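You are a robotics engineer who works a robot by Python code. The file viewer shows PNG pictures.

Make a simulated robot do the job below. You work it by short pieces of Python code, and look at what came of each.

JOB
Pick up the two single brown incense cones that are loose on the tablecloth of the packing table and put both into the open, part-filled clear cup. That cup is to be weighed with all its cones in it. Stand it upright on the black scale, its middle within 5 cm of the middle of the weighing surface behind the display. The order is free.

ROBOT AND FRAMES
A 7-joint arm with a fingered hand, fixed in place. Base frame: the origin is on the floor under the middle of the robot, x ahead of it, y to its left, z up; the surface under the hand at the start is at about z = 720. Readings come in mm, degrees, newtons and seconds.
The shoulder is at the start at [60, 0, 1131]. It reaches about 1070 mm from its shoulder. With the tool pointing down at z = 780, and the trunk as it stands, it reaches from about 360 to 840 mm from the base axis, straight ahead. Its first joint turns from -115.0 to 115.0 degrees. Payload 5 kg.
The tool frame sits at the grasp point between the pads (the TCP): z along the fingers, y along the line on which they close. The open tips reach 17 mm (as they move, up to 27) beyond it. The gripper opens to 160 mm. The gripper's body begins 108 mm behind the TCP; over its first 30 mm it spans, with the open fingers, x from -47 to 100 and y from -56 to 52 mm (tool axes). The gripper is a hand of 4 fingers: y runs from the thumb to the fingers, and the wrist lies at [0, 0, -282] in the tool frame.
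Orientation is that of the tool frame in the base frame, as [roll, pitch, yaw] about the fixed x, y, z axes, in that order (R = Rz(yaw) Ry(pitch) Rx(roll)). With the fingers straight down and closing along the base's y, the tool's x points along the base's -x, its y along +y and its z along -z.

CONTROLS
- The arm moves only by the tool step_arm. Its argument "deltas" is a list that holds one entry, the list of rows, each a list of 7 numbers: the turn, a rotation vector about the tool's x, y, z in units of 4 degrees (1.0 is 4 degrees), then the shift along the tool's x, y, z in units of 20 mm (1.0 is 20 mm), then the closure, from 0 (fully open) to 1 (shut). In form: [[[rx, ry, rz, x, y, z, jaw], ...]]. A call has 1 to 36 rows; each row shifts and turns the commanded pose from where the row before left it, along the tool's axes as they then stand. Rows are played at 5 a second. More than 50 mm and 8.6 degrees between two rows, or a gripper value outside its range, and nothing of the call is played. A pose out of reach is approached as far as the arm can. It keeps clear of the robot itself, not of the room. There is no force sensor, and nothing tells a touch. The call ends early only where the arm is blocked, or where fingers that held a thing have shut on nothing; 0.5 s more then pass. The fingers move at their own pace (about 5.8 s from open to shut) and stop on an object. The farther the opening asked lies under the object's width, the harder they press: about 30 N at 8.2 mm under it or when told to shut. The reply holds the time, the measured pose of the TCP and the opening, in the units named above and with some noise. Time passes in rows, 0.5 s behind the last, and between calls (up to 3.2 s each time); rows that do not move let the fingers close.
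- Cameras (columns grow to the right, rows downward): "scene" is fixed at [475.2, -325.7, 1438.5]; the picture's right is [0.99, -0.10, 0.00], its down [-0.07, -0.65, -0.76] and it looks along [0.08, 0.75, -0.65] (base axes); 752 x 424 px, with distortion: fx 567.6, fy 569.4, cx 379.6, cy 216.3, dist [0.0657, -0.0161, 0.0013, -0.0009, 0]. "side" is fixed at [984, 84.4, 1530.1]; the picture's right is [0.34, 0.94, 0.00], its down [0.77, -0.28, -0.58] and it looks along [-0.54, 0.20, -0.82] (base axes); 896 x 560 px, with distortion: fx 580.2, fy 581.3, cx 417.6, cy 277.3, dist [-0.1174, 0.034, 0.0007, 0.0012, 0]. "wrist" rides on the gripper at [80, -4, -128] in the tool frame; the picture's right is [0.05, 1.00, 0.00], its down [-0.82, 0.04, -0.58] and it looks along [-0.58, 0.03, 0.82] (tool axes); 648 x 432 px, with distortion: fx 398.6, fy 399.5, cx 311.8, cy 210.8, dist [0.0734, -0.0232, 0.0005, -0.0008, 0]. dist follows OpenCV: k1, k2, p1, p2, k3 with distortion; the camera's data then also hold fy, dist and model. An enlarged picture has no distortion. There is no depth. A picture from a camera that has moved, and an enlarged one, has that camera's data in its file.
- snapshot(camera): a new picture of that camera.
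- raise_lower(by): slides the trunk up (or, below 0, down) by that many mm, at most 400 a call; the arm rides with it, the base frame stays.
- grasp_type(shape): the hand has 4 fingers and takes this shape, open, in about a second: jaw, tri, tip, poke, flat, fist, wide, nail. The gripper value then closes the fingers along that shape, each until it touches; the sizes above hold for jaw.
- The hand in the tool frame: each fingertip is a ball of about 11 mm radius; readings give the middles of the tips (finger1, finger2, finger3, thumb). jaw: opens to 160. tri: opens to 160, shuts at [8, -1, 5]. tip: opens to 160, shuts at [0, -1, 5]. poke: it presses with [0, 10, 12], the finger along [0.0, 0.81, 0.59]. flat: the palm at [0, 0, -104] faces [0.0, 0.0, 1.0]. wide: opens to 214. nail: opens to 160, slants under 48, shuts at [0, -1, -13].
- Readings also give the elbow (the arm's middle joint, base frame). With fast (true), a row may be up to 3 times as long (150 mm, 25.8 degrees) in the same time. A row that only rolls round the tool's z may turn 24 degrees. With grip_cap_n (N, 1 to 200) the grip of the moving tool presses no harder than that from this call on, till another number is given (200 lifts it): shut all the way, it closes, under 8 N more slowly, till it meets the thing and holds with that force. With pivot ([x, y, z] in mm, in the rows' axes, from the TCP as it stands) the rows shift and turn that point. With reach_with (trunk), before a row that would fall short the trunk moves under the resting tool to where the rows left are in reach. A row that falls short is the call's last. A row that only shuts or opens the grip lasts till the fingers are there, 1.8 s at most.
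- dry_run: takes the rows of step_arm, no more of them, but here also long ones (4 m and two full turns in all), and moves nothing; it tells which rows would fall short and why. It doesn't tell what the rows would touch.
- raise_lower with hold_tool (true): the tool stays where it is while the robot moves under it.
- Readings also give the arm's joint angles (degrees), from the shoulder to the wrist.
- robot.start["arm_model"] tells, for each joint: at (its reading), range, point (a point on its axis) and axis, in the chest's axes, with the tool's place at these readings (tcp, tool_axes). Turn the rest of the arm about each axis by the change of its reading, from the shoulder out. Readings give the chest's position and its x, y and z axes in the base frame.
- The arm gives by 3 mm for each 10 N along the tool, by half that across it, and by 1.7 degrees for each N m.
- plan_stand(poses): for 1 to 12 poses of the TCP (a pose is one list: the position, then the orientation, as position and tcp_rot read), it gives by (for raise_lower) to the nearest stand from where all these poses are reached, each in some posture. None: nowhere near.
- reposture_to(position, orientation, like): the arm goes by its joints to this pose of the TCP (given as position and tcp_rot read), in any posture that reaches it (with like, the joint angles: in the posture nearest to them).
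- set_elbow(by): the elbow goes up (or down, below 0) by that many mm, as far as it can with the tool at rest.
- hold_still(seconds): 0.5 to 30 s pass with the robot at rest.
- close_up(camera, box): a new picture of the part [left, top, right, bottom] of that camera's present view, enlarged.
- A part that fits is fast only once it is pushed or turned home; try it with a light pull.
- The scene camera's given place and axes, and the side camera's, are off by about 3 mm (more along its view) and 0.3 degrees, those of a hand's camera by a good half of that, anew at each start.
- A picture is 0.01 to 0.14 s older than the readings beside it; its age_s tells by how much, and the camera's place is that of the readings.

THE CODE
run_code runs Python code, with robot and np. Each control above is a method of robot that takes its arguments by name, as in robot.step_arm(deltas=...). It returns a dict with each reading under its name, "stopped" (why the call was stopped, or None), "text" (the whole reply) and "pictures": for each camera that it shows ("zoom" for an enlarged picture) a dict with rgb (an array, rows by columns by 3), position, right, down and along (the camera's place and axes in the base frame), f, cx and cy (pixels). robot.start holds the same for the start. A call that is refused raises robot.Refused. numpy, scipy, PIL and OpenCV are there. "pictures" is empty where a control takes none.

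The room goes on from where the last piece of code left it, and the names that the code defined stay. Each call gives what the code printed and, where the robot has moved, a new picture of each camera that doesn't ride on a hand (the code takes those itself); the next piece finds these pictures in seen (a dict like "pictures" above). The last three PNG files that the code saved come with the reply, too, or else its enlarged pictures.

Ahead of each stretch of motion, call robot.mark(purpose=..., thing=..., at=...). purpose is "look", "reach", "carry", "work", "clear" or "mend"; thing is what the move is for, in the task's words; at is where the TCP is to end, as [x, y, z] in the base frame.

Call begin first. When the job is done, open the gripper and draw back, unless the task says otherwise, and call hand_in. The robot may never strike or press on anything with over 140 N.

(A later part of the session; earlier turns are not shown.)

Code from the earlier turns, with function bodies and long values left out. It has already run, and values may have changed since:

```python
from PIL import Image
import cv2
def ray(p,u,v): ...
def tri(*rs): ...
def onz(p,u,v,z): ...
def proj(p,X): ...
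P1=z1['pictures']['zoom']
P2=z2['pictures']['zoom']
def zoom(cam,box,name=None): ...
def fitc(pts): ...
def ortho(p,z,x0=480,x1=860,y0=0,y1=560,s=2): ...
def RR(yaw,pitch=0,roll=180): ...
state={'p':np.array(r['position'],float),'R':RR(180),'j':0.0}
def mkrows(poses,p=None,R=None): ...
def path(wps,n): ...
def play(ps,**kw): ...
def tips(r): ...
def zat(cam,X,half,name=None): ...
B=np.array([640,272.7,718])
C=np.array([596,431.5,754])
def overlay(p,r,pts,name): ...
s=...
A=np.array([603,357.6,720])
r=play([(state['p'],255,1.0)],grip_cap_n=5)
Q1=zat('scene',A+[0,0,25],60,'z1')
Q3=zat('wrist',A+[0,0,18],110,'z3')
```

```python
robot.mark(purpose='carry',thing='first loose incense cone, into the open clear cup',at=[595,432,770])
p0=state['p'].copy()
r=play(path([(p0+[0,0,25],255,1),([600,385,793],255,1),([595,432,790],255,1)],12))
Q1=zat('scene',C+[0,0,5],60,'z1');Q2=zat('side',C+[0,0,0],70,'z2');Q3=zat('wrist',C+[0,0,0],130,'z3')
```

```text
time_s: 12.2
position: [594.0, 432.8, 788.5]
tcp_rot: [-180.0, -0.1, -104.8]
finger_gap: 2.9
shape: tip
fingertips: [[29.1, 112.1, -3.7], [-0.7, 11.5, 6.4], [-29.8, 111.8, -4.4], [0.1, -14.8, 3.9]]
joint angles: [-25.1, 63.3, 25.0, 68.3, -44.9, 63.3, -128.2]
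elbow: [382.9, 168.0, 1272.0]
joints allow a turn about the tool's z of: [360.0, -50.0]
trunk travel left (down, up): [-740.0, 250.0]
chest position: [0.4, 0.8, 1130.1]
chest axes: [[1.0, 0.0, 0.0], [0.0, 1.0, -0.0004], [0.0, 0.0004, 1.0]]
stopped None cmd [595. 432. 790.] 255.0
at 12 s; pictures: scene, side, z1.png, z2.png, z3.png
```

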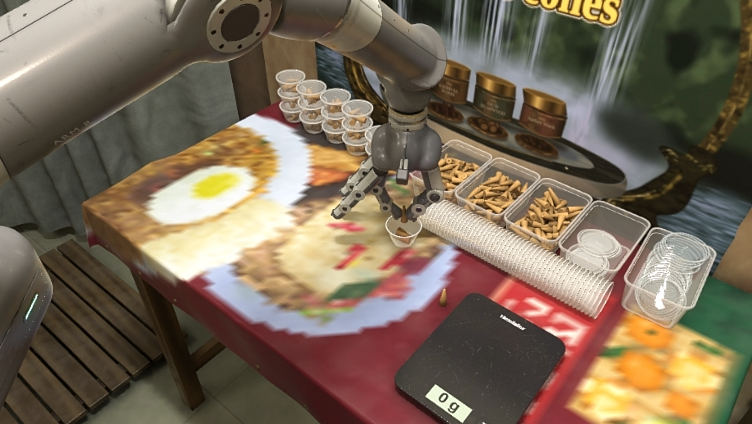

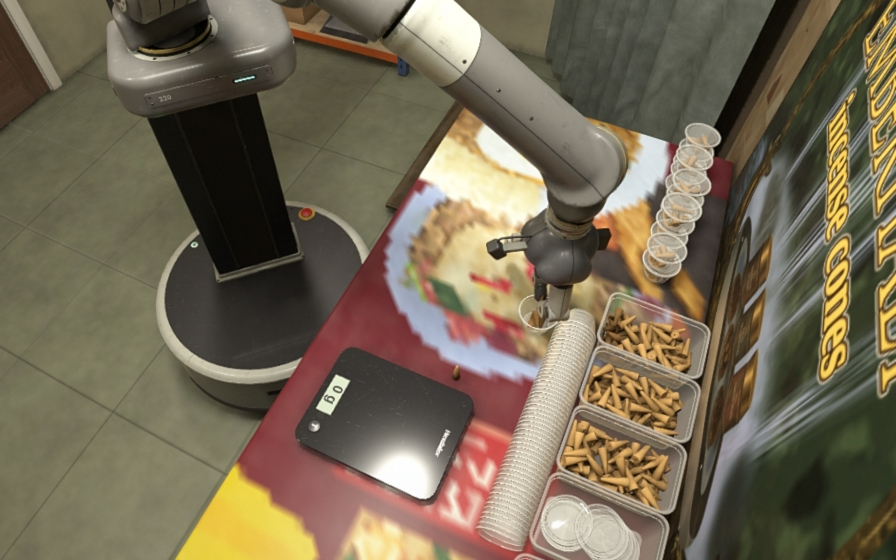

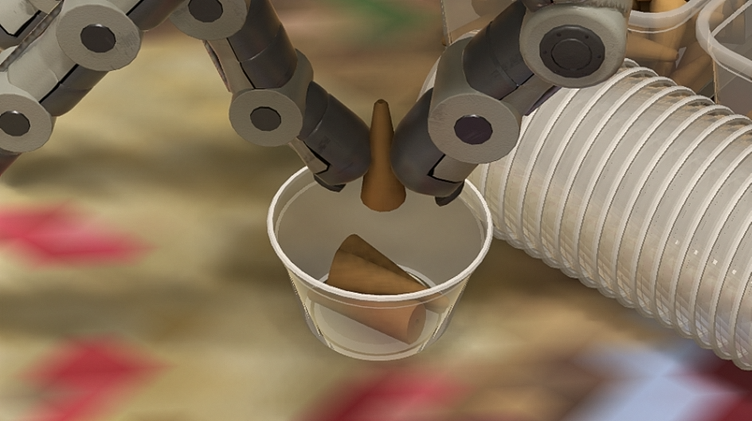

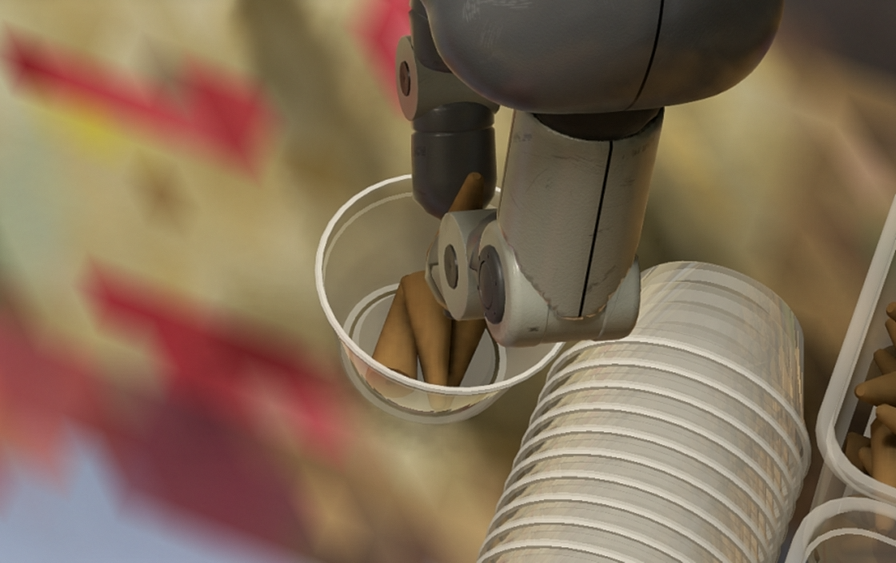

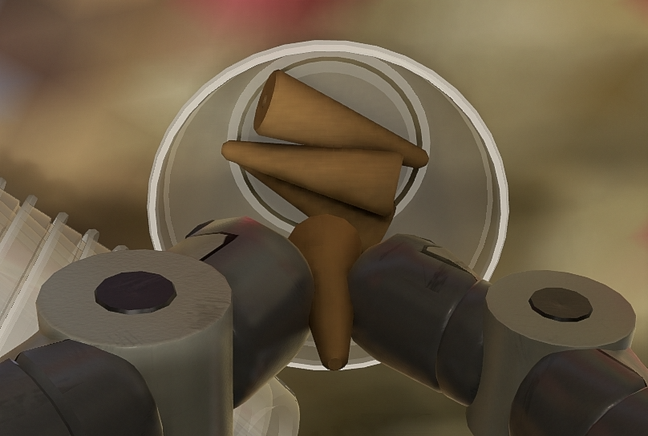

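```python
state['p']=np.array(r['position'],float)
r=play(path([([594.5,437.5,769.5],255,1)],4))
robot.mark(purpose='clear',thing='first loose incense cone',at=[594.5,437.5,769.5])
r=play([(state['p'],255,.895)])
Q1=zat('scene',C+[0,0,5],60,'z1');Q2=zat('side',C+[0,0,0],70,'z2');Q3=zat('wrist',C+[0,0,0],130,'z3')
```

```text
time_s: 13.4
position: [595.8, 436.9, 771.1]
tcp_rot: [-180.0, 0.0, -104.8]
finger_gap: 2.9
shape: tip
fingertips: [[29.1, 112.1, -3.7], [-0.7, 11.5, 6.4], [-29.8, 111.8, -4.4], [0.1, -14.8, 3.9]]
joint angles: [-25.8, 65.6, 24.6, 66.4, -45.1, 62.7, -128.0]
elbow: [381.6, 176.3, 1257.7]
joints allow a turn about the tool's z of: [360.0, -50.0]
trunk travel left (down, up): [-740.0, 250.0]
chest position: [0.5, 0.6, 1130.1]
chest axes: [[1.0, 0.0, 0.0], [0.0, 1.0, -0.0002], [0.0, 0.0002, 1.0]]
stopped None cmd [594.5 437.5 769.5] 255.0
time_s: 14.9
position: [595.2, 436.6, 770.2]
tcp_rot: [-180.0, 0.0, -104.8]
finger_gap: 15.1
shape: tip
fingertips: [[30.1, 122.9, -12.9], [0.4, 19.8, 7.1], [-29.9, 122.8, -14.2], [-0.4, -20.2, 3.9]]
joint angles: [-25.8, 65.6, 24.7, 66.5, -45.1, 62.6, -128.0]
elbow: [382.9, 176.4, 1259.2]
joints allow a turn about the tool's z of: [360.0, -50.0]
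trunk travel left (down, up): [-740.0, 250.0]
chest position: [0.5, 0.6, 1130.1]
chest axes: [[1.0, 0.0, -0.0001], [0.0, 1.0, -0.0002], [0.0001, 0.0002, 1.0]]
stopped None cmd [594.5 437.5 769.5] 255
at 15 s; pictures: scene, side, z1.png, z2.png, z3.png
```

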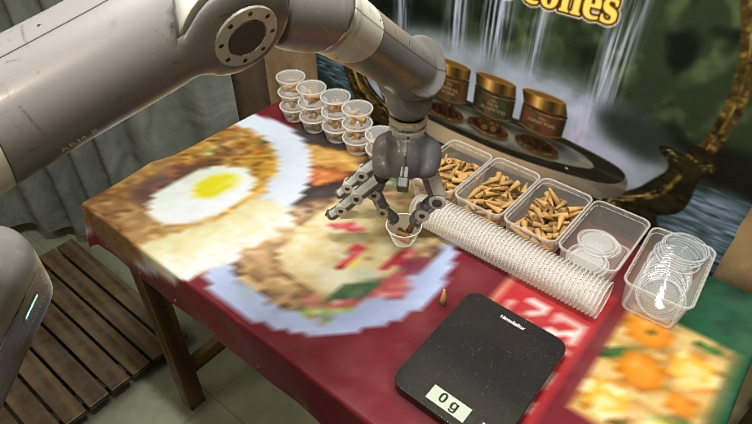

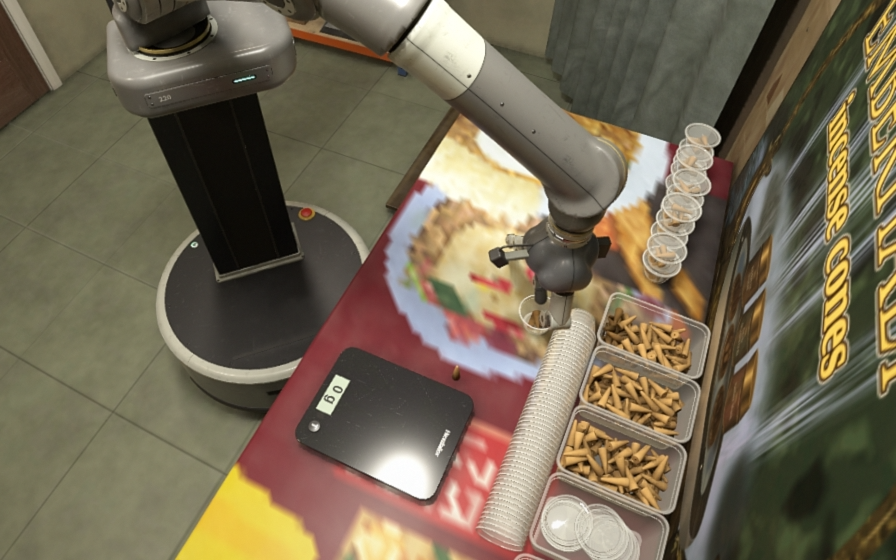

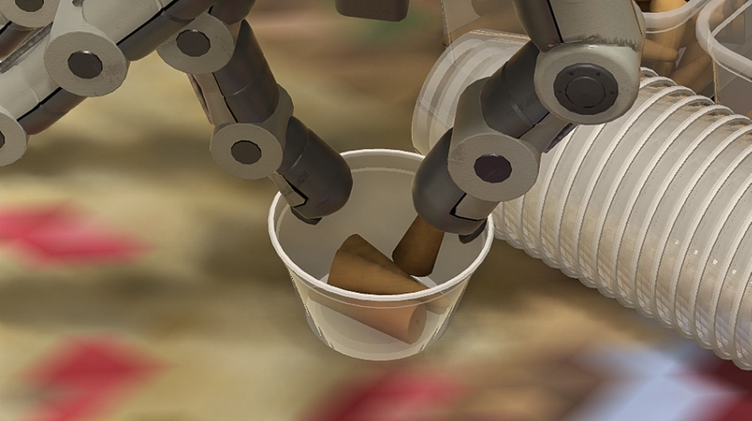

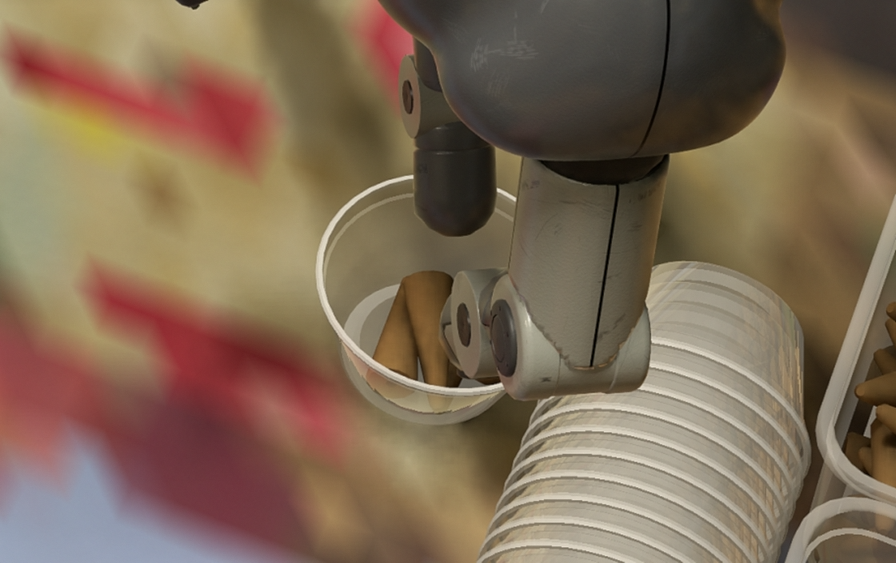

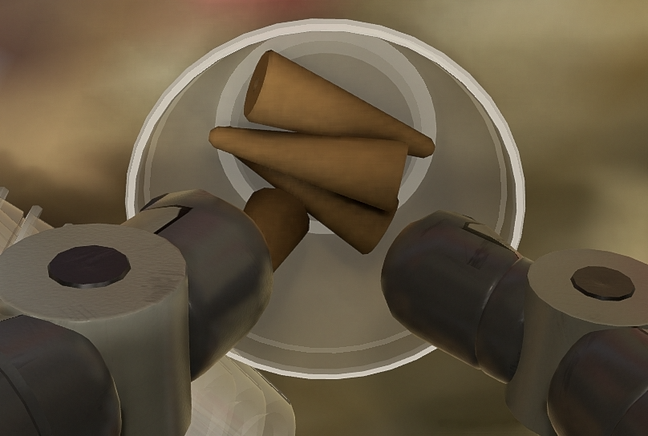

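```python
robot.mark(purpose='reach',thing='second loose incense cone, beside the scale',at=[639.5,272.5,743])
state['p']=np.array(r['position'],float);p0=state['p'].copy()
ps=path([(p0+[0,0,20],255,.895),([605,390,803],265,.87),([639.3,272.4,785],294,.82)],14)
d=robot.dry_run(deltas=[mkrows([(p,RR(y),j) for p,y,j in ps]+[([639.3,272.4,742],RR(294),.82)])]);print(d['text'])
if 'every row is in reach' in d['text']:
    r=play(ps)
    Q1=zat('scene',B+[0,0,35],70,'z1');Q2=zat('side',C+[0,0,0],70,'z2');Q3=zat('wrist',B+[0,0,40],130,'z3')
```

```text
every row is in reach
fingertips at the last pose, as now bent (base frame): [[539.0, 195.0, 755.0], [622.0, 265.0, 735.0], [515.0, 250.0, 756.0], [659.0, 281.0, 738.0]]
time_s: 18.0
position: [639.0, 272.8, 785.9]
tcp_rot: [-179.9, 0.1, -66.0]
finger_gap: 28.8
shape: tip
fingertips: [[29.5, 122.5, -12.8], [0.0, 25.1, 5.6], [-30.5, 124.2, -14.7], [0.0, -26.5, 4.1]]
joint angles: [-5.4, 59.3, 30.9, 81.5, -50.9, 57.3, -171.8]
elbow: [407.7, 50.9, 1301.3]
joints allow a turn about the tool's z of: [360.0, 0.0]
trunk travel left (down, up): [-740.0, 250.0]
chest position: [0.6, 0.4, 1130.1]
chest axes: [[1.0, 0.0, -0.0002], [0.0, 1.0, -0.0001], [0.0002, 0.0001, 1.0]]
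stopped None cmd [639.3 272.4 785. ] 294.0
at 18 s; pictures: scene, side, z1.png, z2.png, z3.png
```

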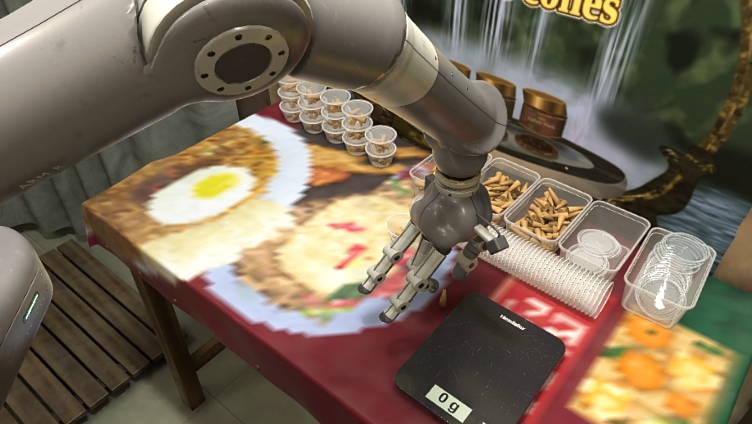

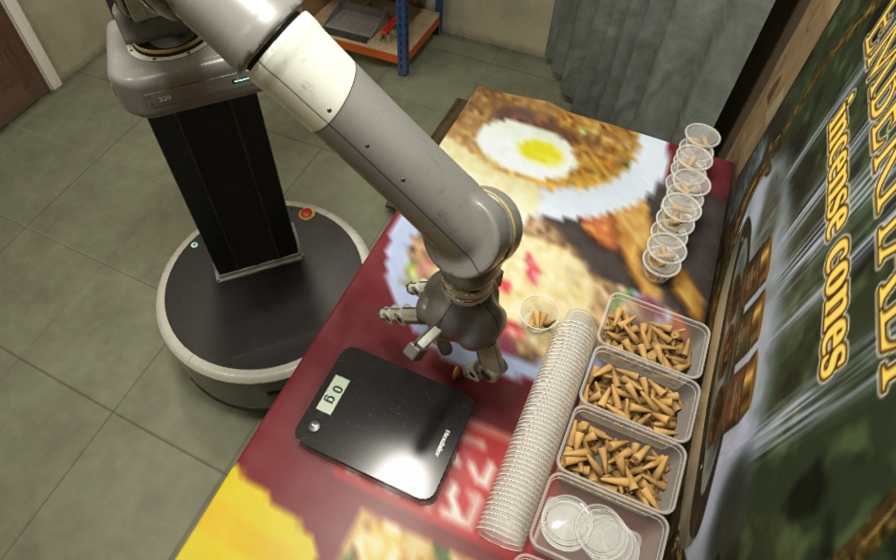

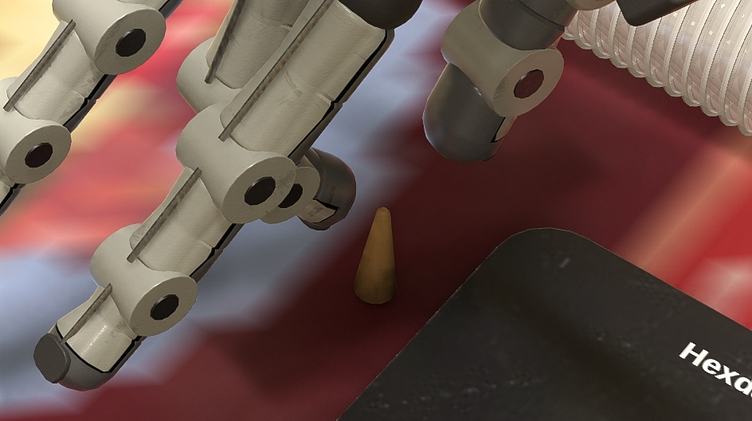

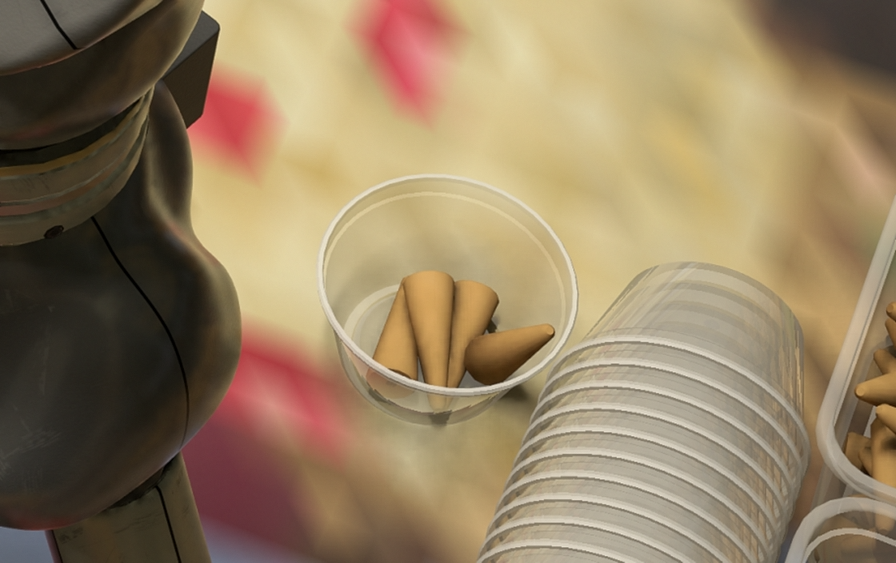

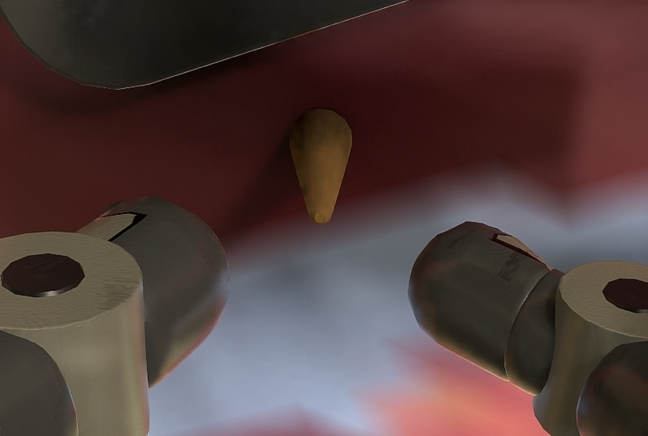

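```python
X,e=tri(ray(P1,426.5,331),ray(P2,222.5,424),ray(Q3,320.5,216));print(X,e,onz(Q3,320.5,216,756),onz(Q3,321,138,720))
B=np.array([*onz(Q3,320.5,216,756)[:2],720])
assert np.linalg.norm(B[:2]-[640,272.7])<2.5
state['p']=np.array(r['position'],float)
g=B+RR(294).apply([0,.6,0]);g[2]=742
r=play(path([(g,294,.87)],6))
print(tips(r))
Q1=zat('scene',B+[0,0,25],60,'z1');Q3=zat('wrist',B+[0,0,18],110,'z3')
```

```text
[640.  273.  755.1] [0.95, 0.57, 0.81] [640.3 273.5 756. ] [640.1 273.8 720. ]
time_s: 19.7
position: [638.9, 273.6, 742.1]
tcp_rot: [-179.9, 0.0, -66.1]
finger_gap: 21.8
shape: tip
fingertips: [[30.0, 122.5, -12.5], [-0.7, 21.7, 6.9], [-30.5, 124.2, -14.7], [-0.1, -22.3, 4.7]]
joint angles: [-6.5, 63.7, 29.4, 79.7, -51.8, 53.9, -169.9]
elbow: [417.1, 59.5, 1271.1]
joints allow a turn about the tool's z of: [360.0, 0.0]
trunk travel left (down, up): [-740.0, 250.0]
chest position: [0.4, 0.5, 1130.1]
chest axes: [[1.0, 0.0, 0.0], [0.0, 1.0, -0.0001], [0.0, 0.0001, 1.0]]
stopped None cmd [639.8 273.2 742. ] 294.0
[[539.  196.5 754.4]
 [618.8 265.5 735.2]
 [513.  251.2 756.6]
 [659.3 282.7 737.4]]
at 20 s; pictures: scene, side, z1.png, z3.png
```

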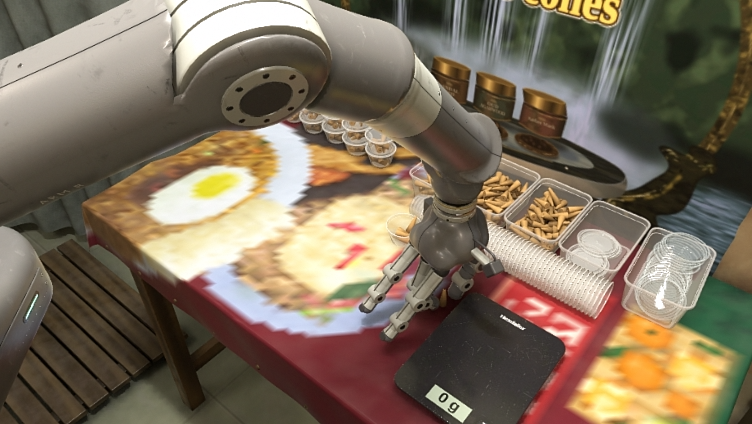

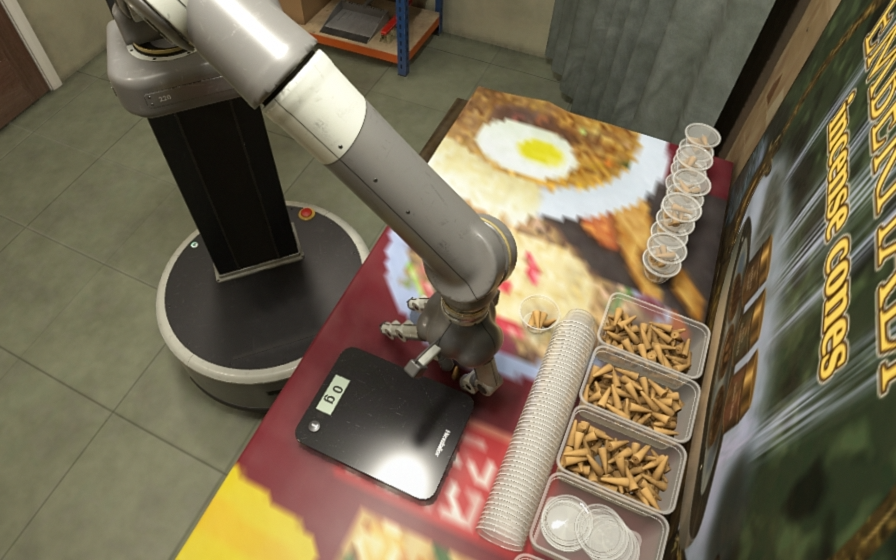

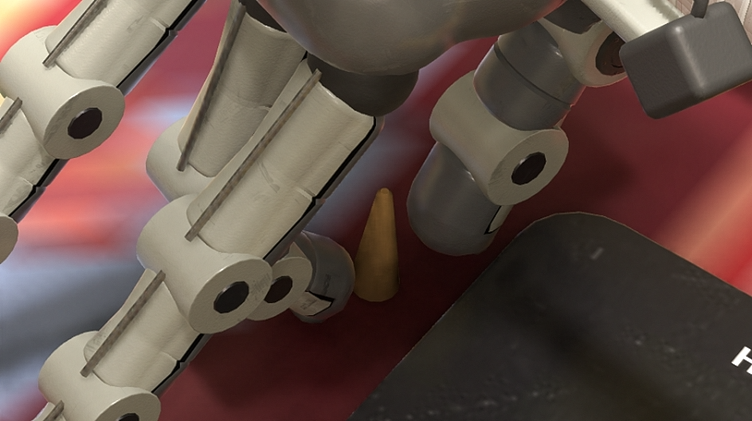

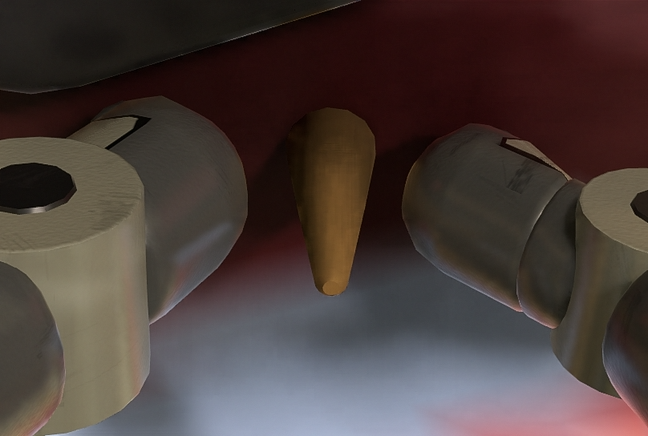

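```python
state['p']=np.array(r['position'],float)
g=state['p']+RR(294).apply([.7,0,0])
r=play([(g,294,.89),(g,294,1.0)],grip_cap_n=5)
Q1=zat('scene',B+[0,0,25],60,'z1');Q3=zat('wrist',B+[0,0,18],110,'z3')
```

```text
time_s: 21.4
position: [638.7, 273.6, 742.0]
tcp_rot: [-179.9, 0.0, -66.1]
finger_gap: 4.3
shape: tip
fingertips: [[29.8, 117.6, -9.5], [0.0, 13.7, 6.2], [-30.2, 115.7, -7.7], [-1.4, -14.3, 4.0]]
joint angles: [-6.5, 63.7, 29.4, 79.8, -51.8, 53.9, -169.9]
elbow: [417.1, 59.5, 1271.1]
joints allow a turn about the tool's z of: [360.0, 0.0]
trunk travel left (down, up): [-740.0, 250.0]
chest position: [0.5, 0.5, 1130.1]
chest axes: [[1.0, 0.0, -0.0001], [0.0, 1.0, -0.0001], [0.0001, 0.0001, 1.0]]
stopped None cmd [639.2 273.  742.1] 294
at 21 s; pictures: scene, side, z1.png, z3.png
```

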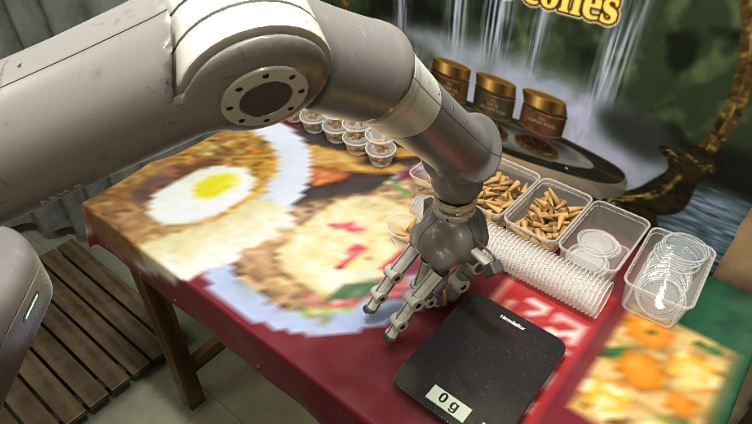

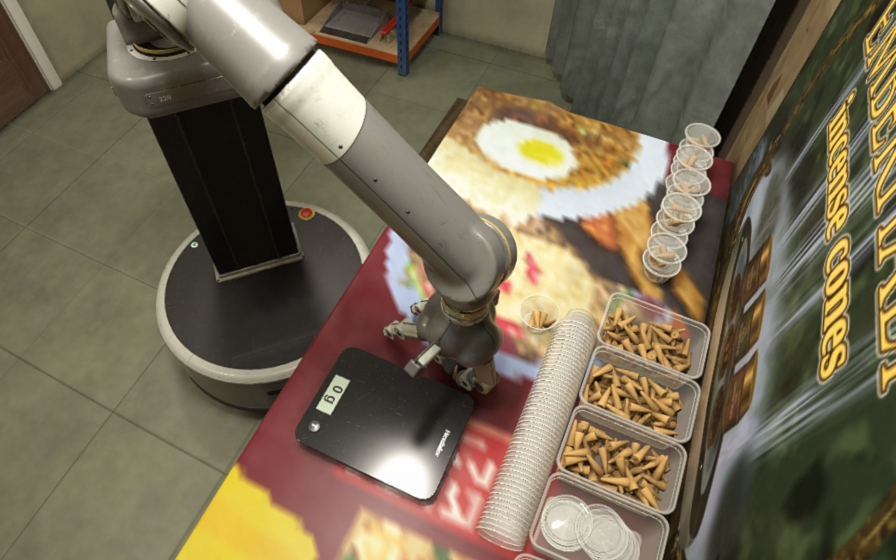

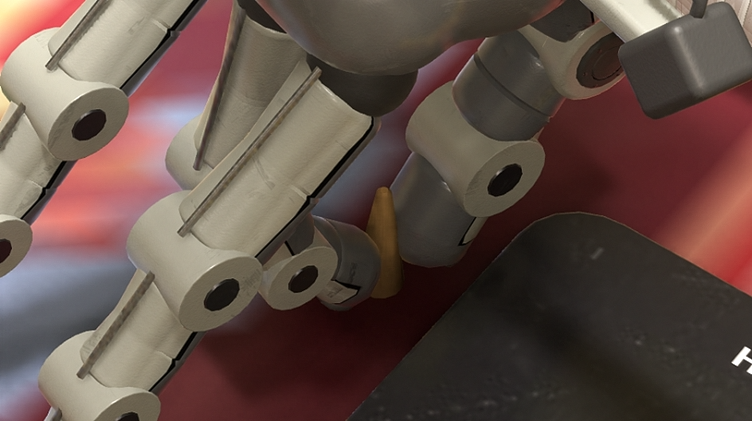

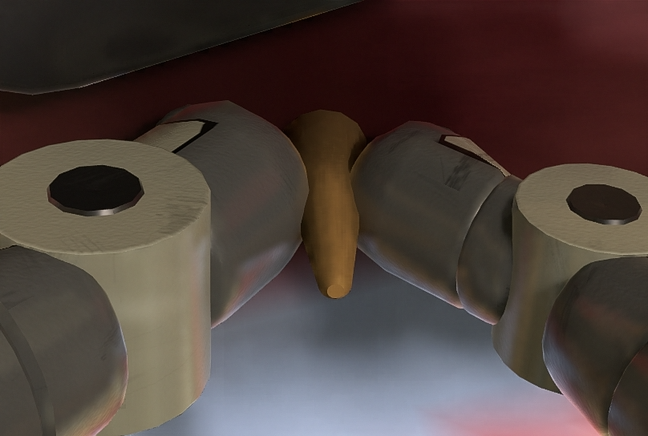

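```python
robot.mark(purpose='carry',thing='second loose incense cone, into the open clear cup',at=[591,425,770])
state['p']=np.array(r['position'],float);p0=state['p'].copy()
r=play(path([(p0+[0,0,25],294,1),([630,305,803],283,1),([600,400,803],235,1),([591,425,789],227,1)],18))
Q1=zat('scene',C+[0,0,5],60,'z1');Q2=zat('side',C+[0,0,0],70,'z2');Q3=zat('wrist',C+[0,0,0],130,'z3')
```

```text
Traceback (most recent call last):
  File "code16", line 4, in <module>
    r=play(path([(p0+[0,0,25],294,1),([630,305,803],283,1),([600,400,803],235,1),([591,425,789],227,1)],18))
  File "code7", line 14, in play
    r=robot.step_arm(deltas=[rows],**kw)
Refused: row 10 steps farther than a row can; nothing moved
at 21 s; pictures: scene, side
```

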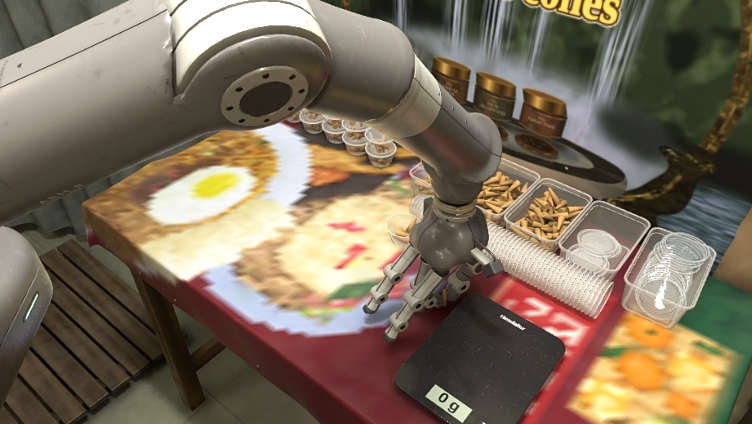

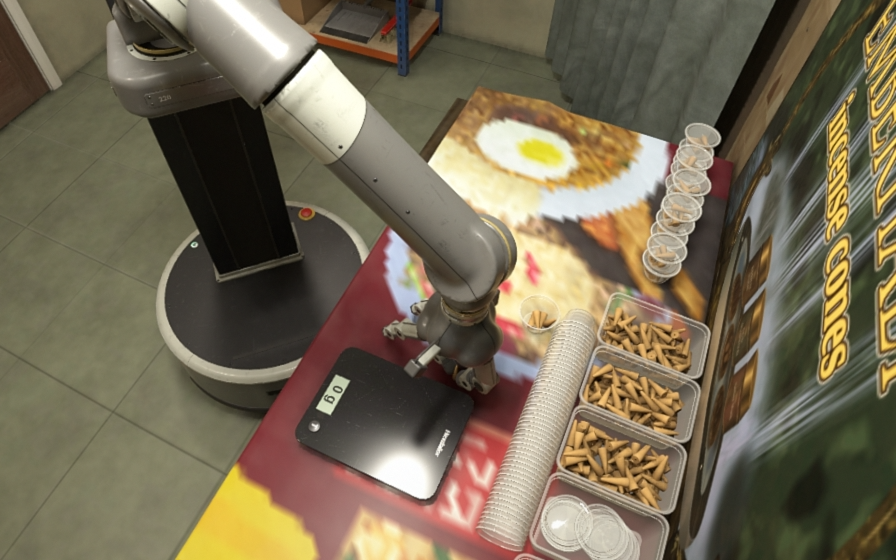

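```python
ps=path([(p0+[0,0,25],293,1),([630,305,803],276,1),([600,400,803],237,1),([591,425,789],227,1)],19)
print(np.abs(np.diff([p[1] for p in ps])).max())
r=play(ps)
Q1=zat('scene',C+[0,0,5],60,'z1');Q2=zat('side',C+[0,0,0],70,'z2');Q3=zat('wrist',C+[0,0,0],130,'z3')
```

```text
6.442184326696179
time_s: 25.5
position: [593.0, 423.4, 789.7]
tcp_rot: [179.9, -0.3, -133.0]
finger_gap: 2.7
shape: tip
fingertips: [[29.9, 99.8, 1.9], [0.2, 12.8, 6.3], [-29.6, 99.9, 2.4], [-1.4, -14.3, 4.0]]
joint angles: [-27.1, 61.6, 20.0, 70.0, -38.9, 61.2, -102.4]
elbow: [374.7, 172.3, 1284.1]
joints allow a turn about the tool's z of: [340.0, -80.0]
trunk travel left (down, up): [-740.0, 250.0]
chest position: [0.5, 0.4, 1130.1]
chest axes: [[1.0, 0.0, 0.0], [0.0, 1.0, -0.0001], [0.0, 0.0001, 1.0]]
stopped None cmd [591. 425. 789.] 227.0
at 26 s; pictures: scene, side, z1.png, z2.png, z3.png
```

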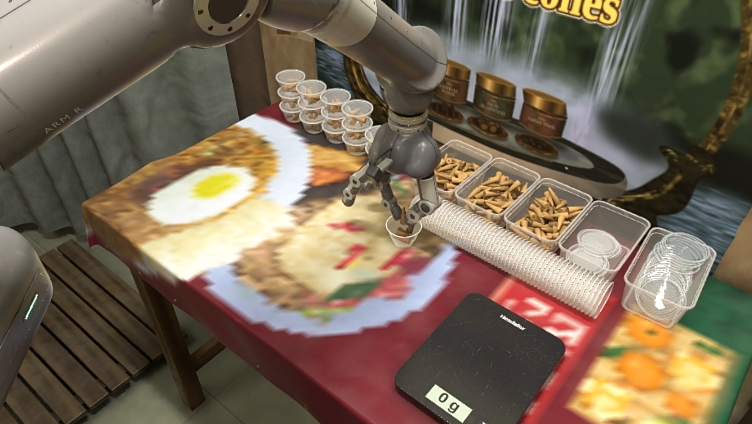

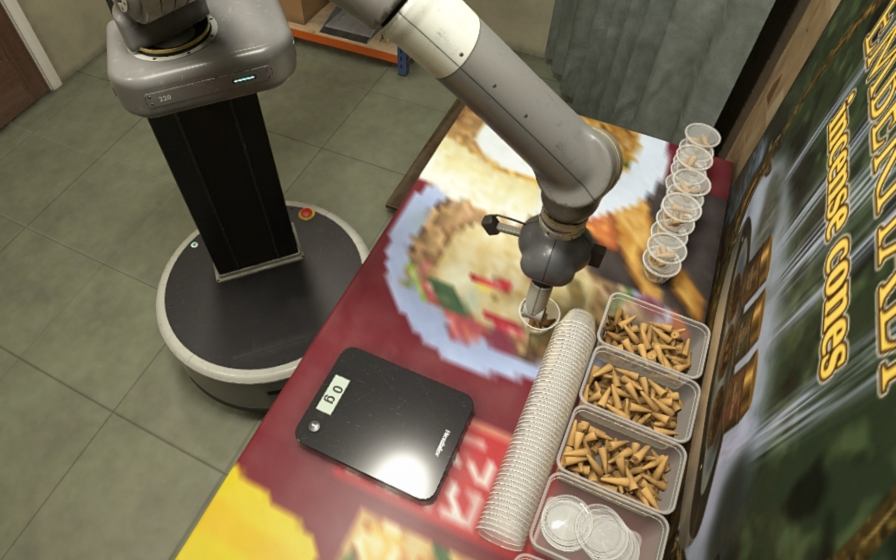

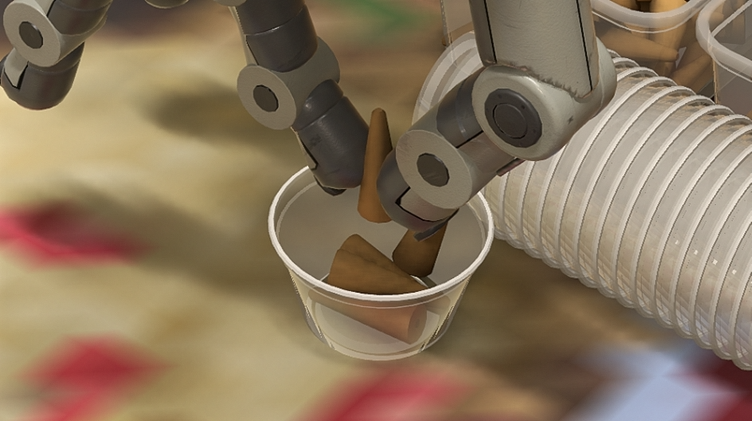

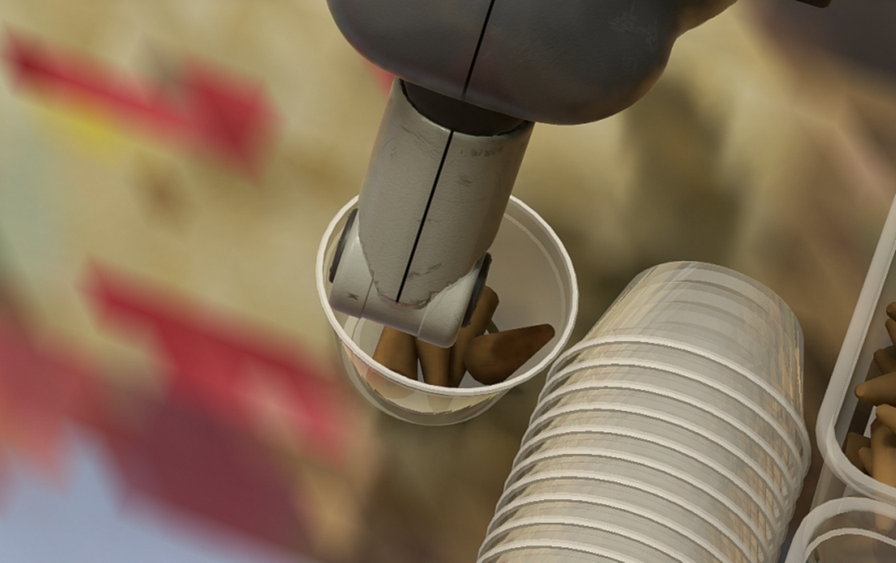

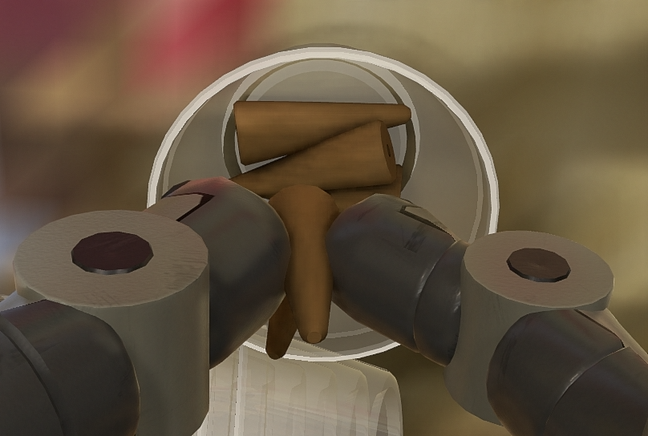

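```python
state['p']=np.array(r['position'],float)
r=play(path([([590.5,425.5,769.5],227,1)],4))
robot.mark(purpose='clear',thing='second loose incense cone',at=[590.5,425.5,769.5])
r=play([(state['p'],227,.895)])
Q1=zat('scene',C+[0,0,5],60,'z1');Q2=zat('side',C+[0,0,0],70,'z2');Q3=zat('wrist',C+[0,0,0],130,'z3')
```

```text
time_s: 26.7
position: [588.8, 426.1, 767.8]
tcp_rot: [-179.9, -0.2, -132.8]
finger_gap: 2.7
shape: tip
fingertips: [[29.9, 99.8, 1.9], [0.2, 12.8, 6.3], [-29.6, 99.9, 2.4], [-1.4, -14.3, 4.0]]
joint angles: [-27.5, 63.4, 19.7, 69.8, -38.9, 59.4, -101.4]
elbow: [374.4, 179.4, 1272.3]
joints allow a turn about the tool's z of: [330.0, -80.0]
trunk travel left (down, up): [-740.0, 250.0]
chest position: [0.5, 0.6, 1130.1]
chest axes: [[1.0, 0.0, -0.0001], [0.0, 1.0, -0.0003], [0.0001, 0.0003, 1.0]]
stopped None cmd [590.5 425.5 769.5] 227.0
time_s: 28.2
position: [588.9, 425.9, 768.2]
tcp_rot: [-179.9, -0.2, -132.8]
finger_gap: 16.8
shape: tip
fingertips: [[30.4, 123.2, -12.7], [-0.5, 17.5, 6.3], [-29.8, 121.9, -11.9], [-0.3, -21.8, 3.6]]
joint angles: [-27.5, 63.3, 19.7, 69.8, -38.9, 59.4, -101.4]
elbow: [375.1, 179.0, 1268.5]
joints allow a turn about the tool's z of: [330.0, -80.0]
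trunk travel left (down, up): [-740.0, 250.0]
chest position: [0.5, 0.5, 1130.1]
chest axes: [[1.0, 0.0, -0.0001], [0.0, 1.0, -0.0002], [0.0001, 0.0002, 1.0]]
stopped None cmd [590.5 425.5 769.5] 227
at 28 s; pictures: scene, side, z1.png, z2.png, z3.png
```

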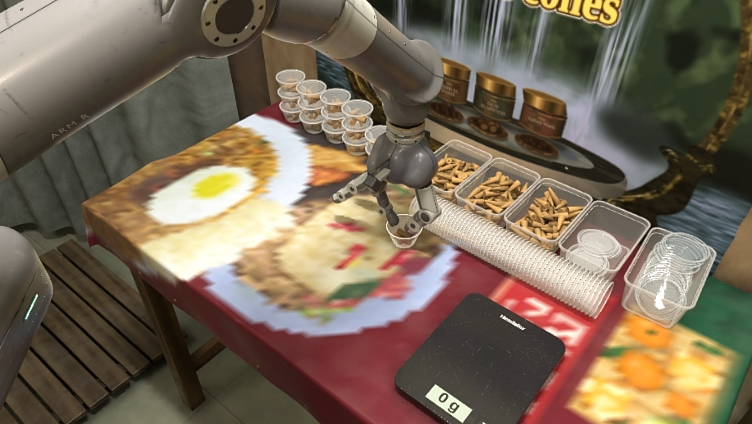

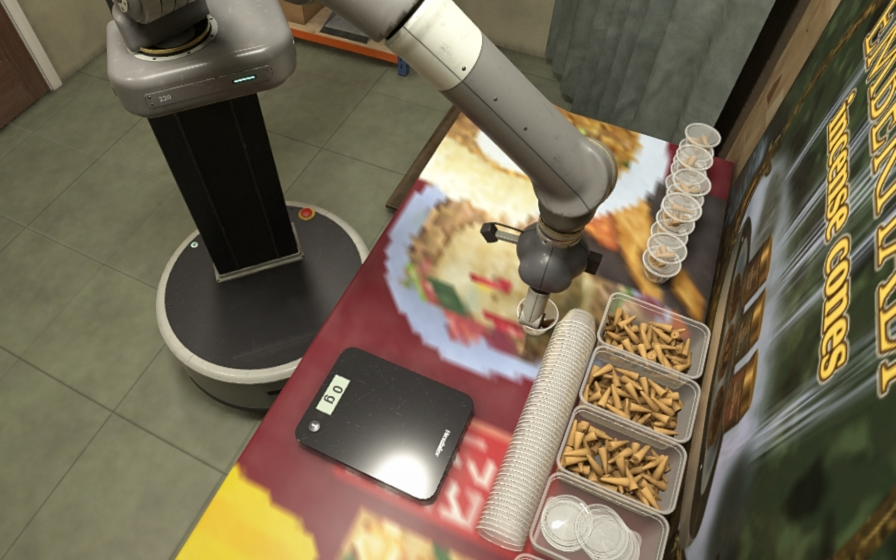

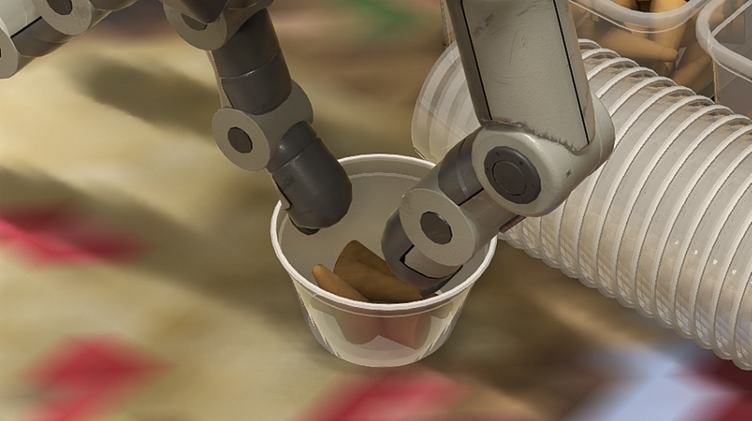

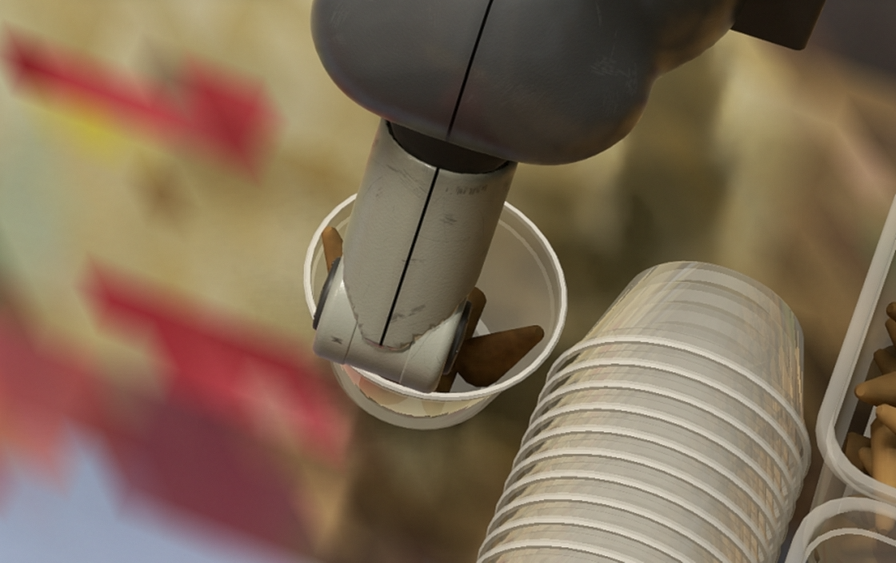

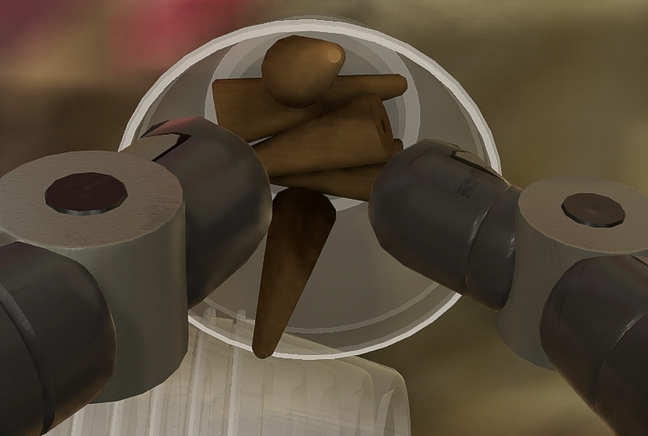

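```python
robot.mark(purpose='reach',thing='open clear cup with all its cones',at=[590,423,746])
state['p']=np.array(r['position'],float);p0=state['p'].copy()
r=play(path([(p0+[-.3,.3,14],227,.895),([589.5,424,796],227,.87)],5))
r=robot.grasp_type(shape='tri');print(r['text']);state['j']=0.0
print(tips(r))
Q1=zat('scene',C+[0,0,5],60,'z1');Q2=zat('side',C+[0,0,0],70,'z2');Q3=zat('wrist',C+[0,0,0],130,'z3')
```

```text
time_s: 29.7
position: [592.1, 425.1, 796.5]
tcp_rot: [-179.9, -0.2, -132.8]
finger_gap: 21.2
shape: tip
fingertips: [[30.5, 121.8, -12.8], [0.0, 20.4, 6.4], [-29.8, 121.9, -11.9], [0.3, -23.2, 3.7]]
joint angles: [-27.1, 60.8, 20.1, 70.3, -38.8, 61.7, -102.6]
elbow: [373.5, 171.3, 1288.6]
joints allow a turn about the tool's z of: [340.0, -80.0]
trunk travel left (down, up): [-740.0, 250.0]
chest position: [0.4, 0.6, 1130.1]
chest axes: [[1.0, 0.0, 0.0], [0.0, 1.0, -0.0003], [0.0, 0.0003, 1.0]]
stopped None cmd [589.5 424.  796. ] 227.0
time_s: 30.6
position: [592.1, 425.1, 796.2]
tcp_rot: [-179.9, -0.2, -132.8]
finger_gap: 159.1
shape: tri
fingertips: [[29.8, 90.6, 5.7], [0.0, 88.5, 6.6], [-29.8, 121.9, -11.9], [0.3, -89.6, 6.1]]
joint angles: [-27.2, 60.9, 20.1, 70.2, -38.9, 61.7, -102.6]
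elbow: [369.4, 172.7, 1286.7]
trunk travel left (down, up): [-740.0, 250.0]
chest position: [0.5, 0.6, 1130.1]
chest axes: [[1.0, 0.0, -0.0001], [0.0, 1.0, -0.0002], [0.0001, 0.0002, 1.0]]
[[505.4 464.8 790.4]
 [527.2 485.2 789.4]
 [522.9 529.8 807.8]
 [657.6 364.  790.3]]
at 31 s; pictures: scene, side, z1.png, z2.png, z3.png
```

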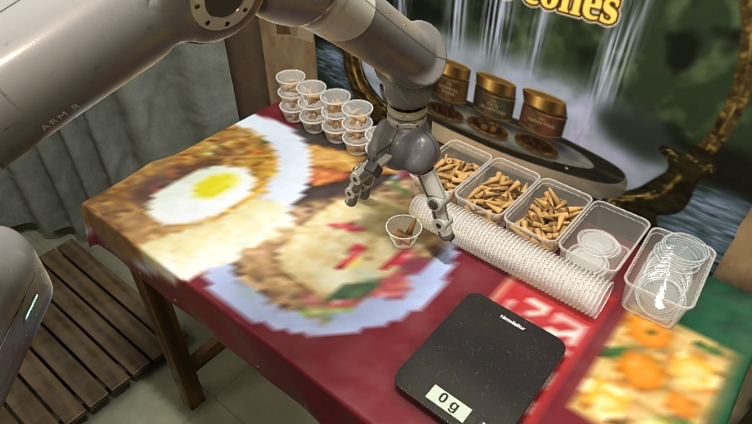

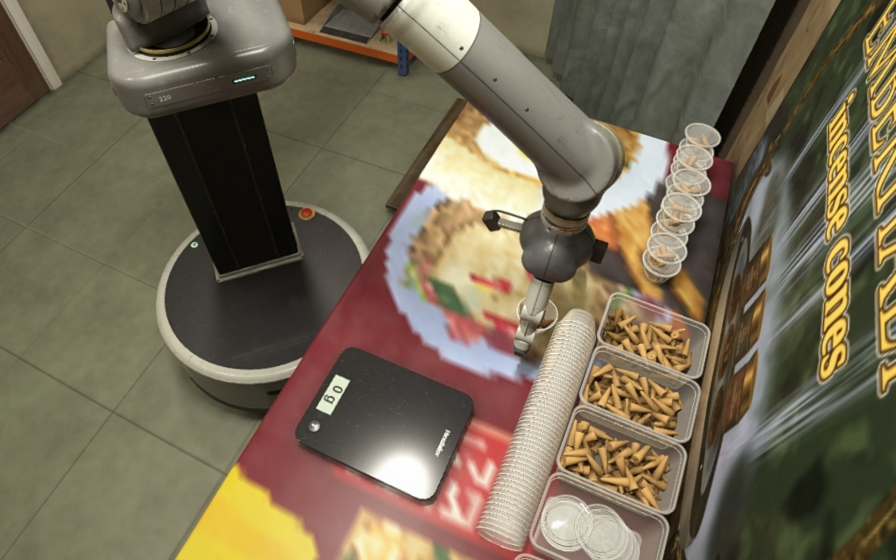

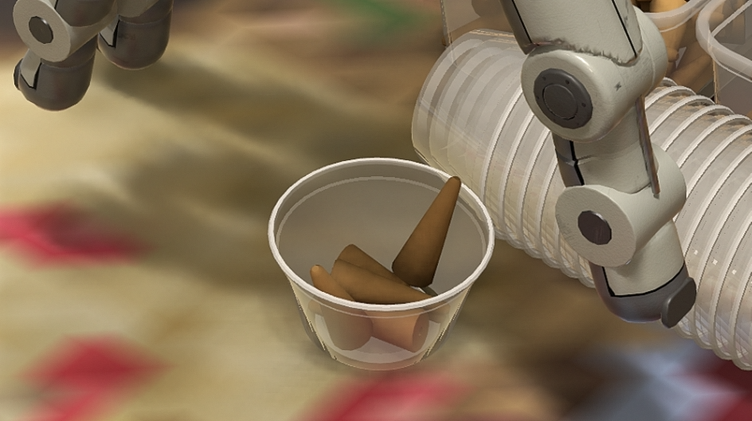

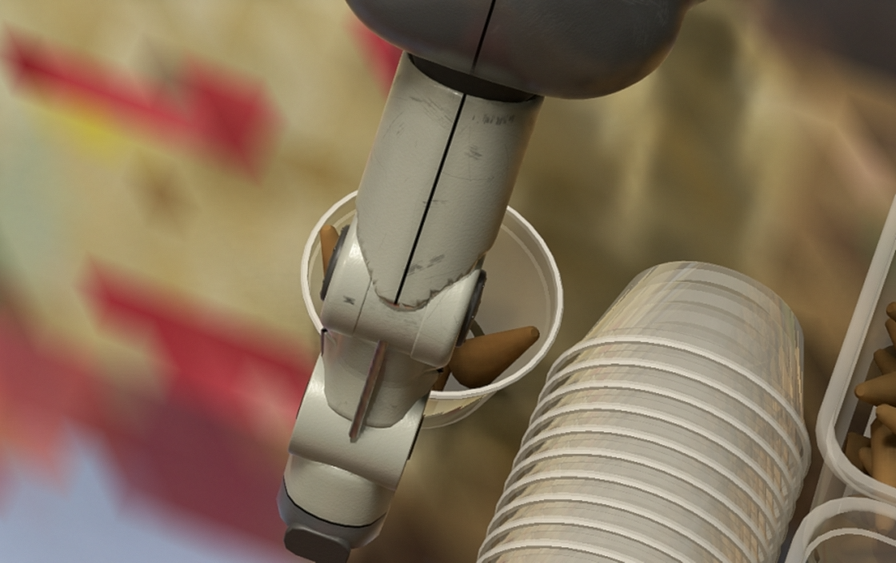

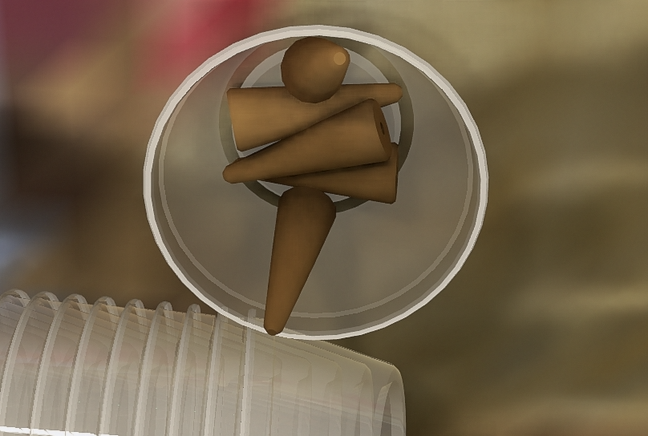

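```python
cw,e=fitc([onz(Q3,*a,755) for a in [(143,190),(316,25),(489,190),(310,340),(200,69),(440,293)]]);print(cw,e)
cs,e=fitc([onz(Q1,*a,754.5) for a in [(267,232),(380,157),(495,235),(380,311)]]);print(cs,e)
assert np.linalg.norm(cw[:2]-cs[:2])<3
C=np.array([*(cw[:2]*.6+cs[:2]*.4),754.5])
g=C-RR(225).apply([8,0,0]);g[2]=746
robot.mark(purpose='reach',thing='open clear cup with all its cones',at=[float(x) for x in g])
state['p']=np.array(r['position'],float)
r=play(path([(g+[-1,-1,25],225.5,.28),(g,225,.5)],14))
print(tips(r))
Q1=zat('scene',C+[0,0,5],70,'z1');Q2=zat('side',C+[0,0,0],70,'z2');Q3=zat('wrist',C+[0,0,0],220,'z3')
```

```text
[594.1 427.   32.1] 0.2916565844608954
[595.9 427.8  33.3] 0.19546439511858438
time_s: 34.4
position: [599.1, 432.0, 746.2]
tcp_rot: [180.0, 0.2, -135.0]
finger_gap: 80.2
shape: tri
fingertips: [[29.5, 49.7, 6.6], [0.0, 50.8, 6.0], [-29.8, 123.8, -13.6], [-0.3, -53.4, 4.0]]
joint angles: [-28.3, 66.8, 19.1, 66.1, -38.7, 58.9, -99.8]
elbow: [377.7, 186.4, 1252.2]
joints allow a turn about the tool's z of: [330.0, -80.0]
trunk travel left (down, up): [-740.0, 250.0]
chest position: [0.5, 0.6, 1130.1]
chest axes: [[1.0, 0.0, -0.0001], [0.0, 1.0, -0.0002], [0.0001, 0.0002, 1.0]]
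stopped None cmd [600.5 433.  746. ] 225.00000000000003
[[543.1 446.3 739.5]
 [563.2 467.9 740.2]
 [532.6 540.6 759.9]
 [637.1 394.5 742.2]]
at 34 s; pictures: scene, side, z1.png, z2.png, z3.png
```

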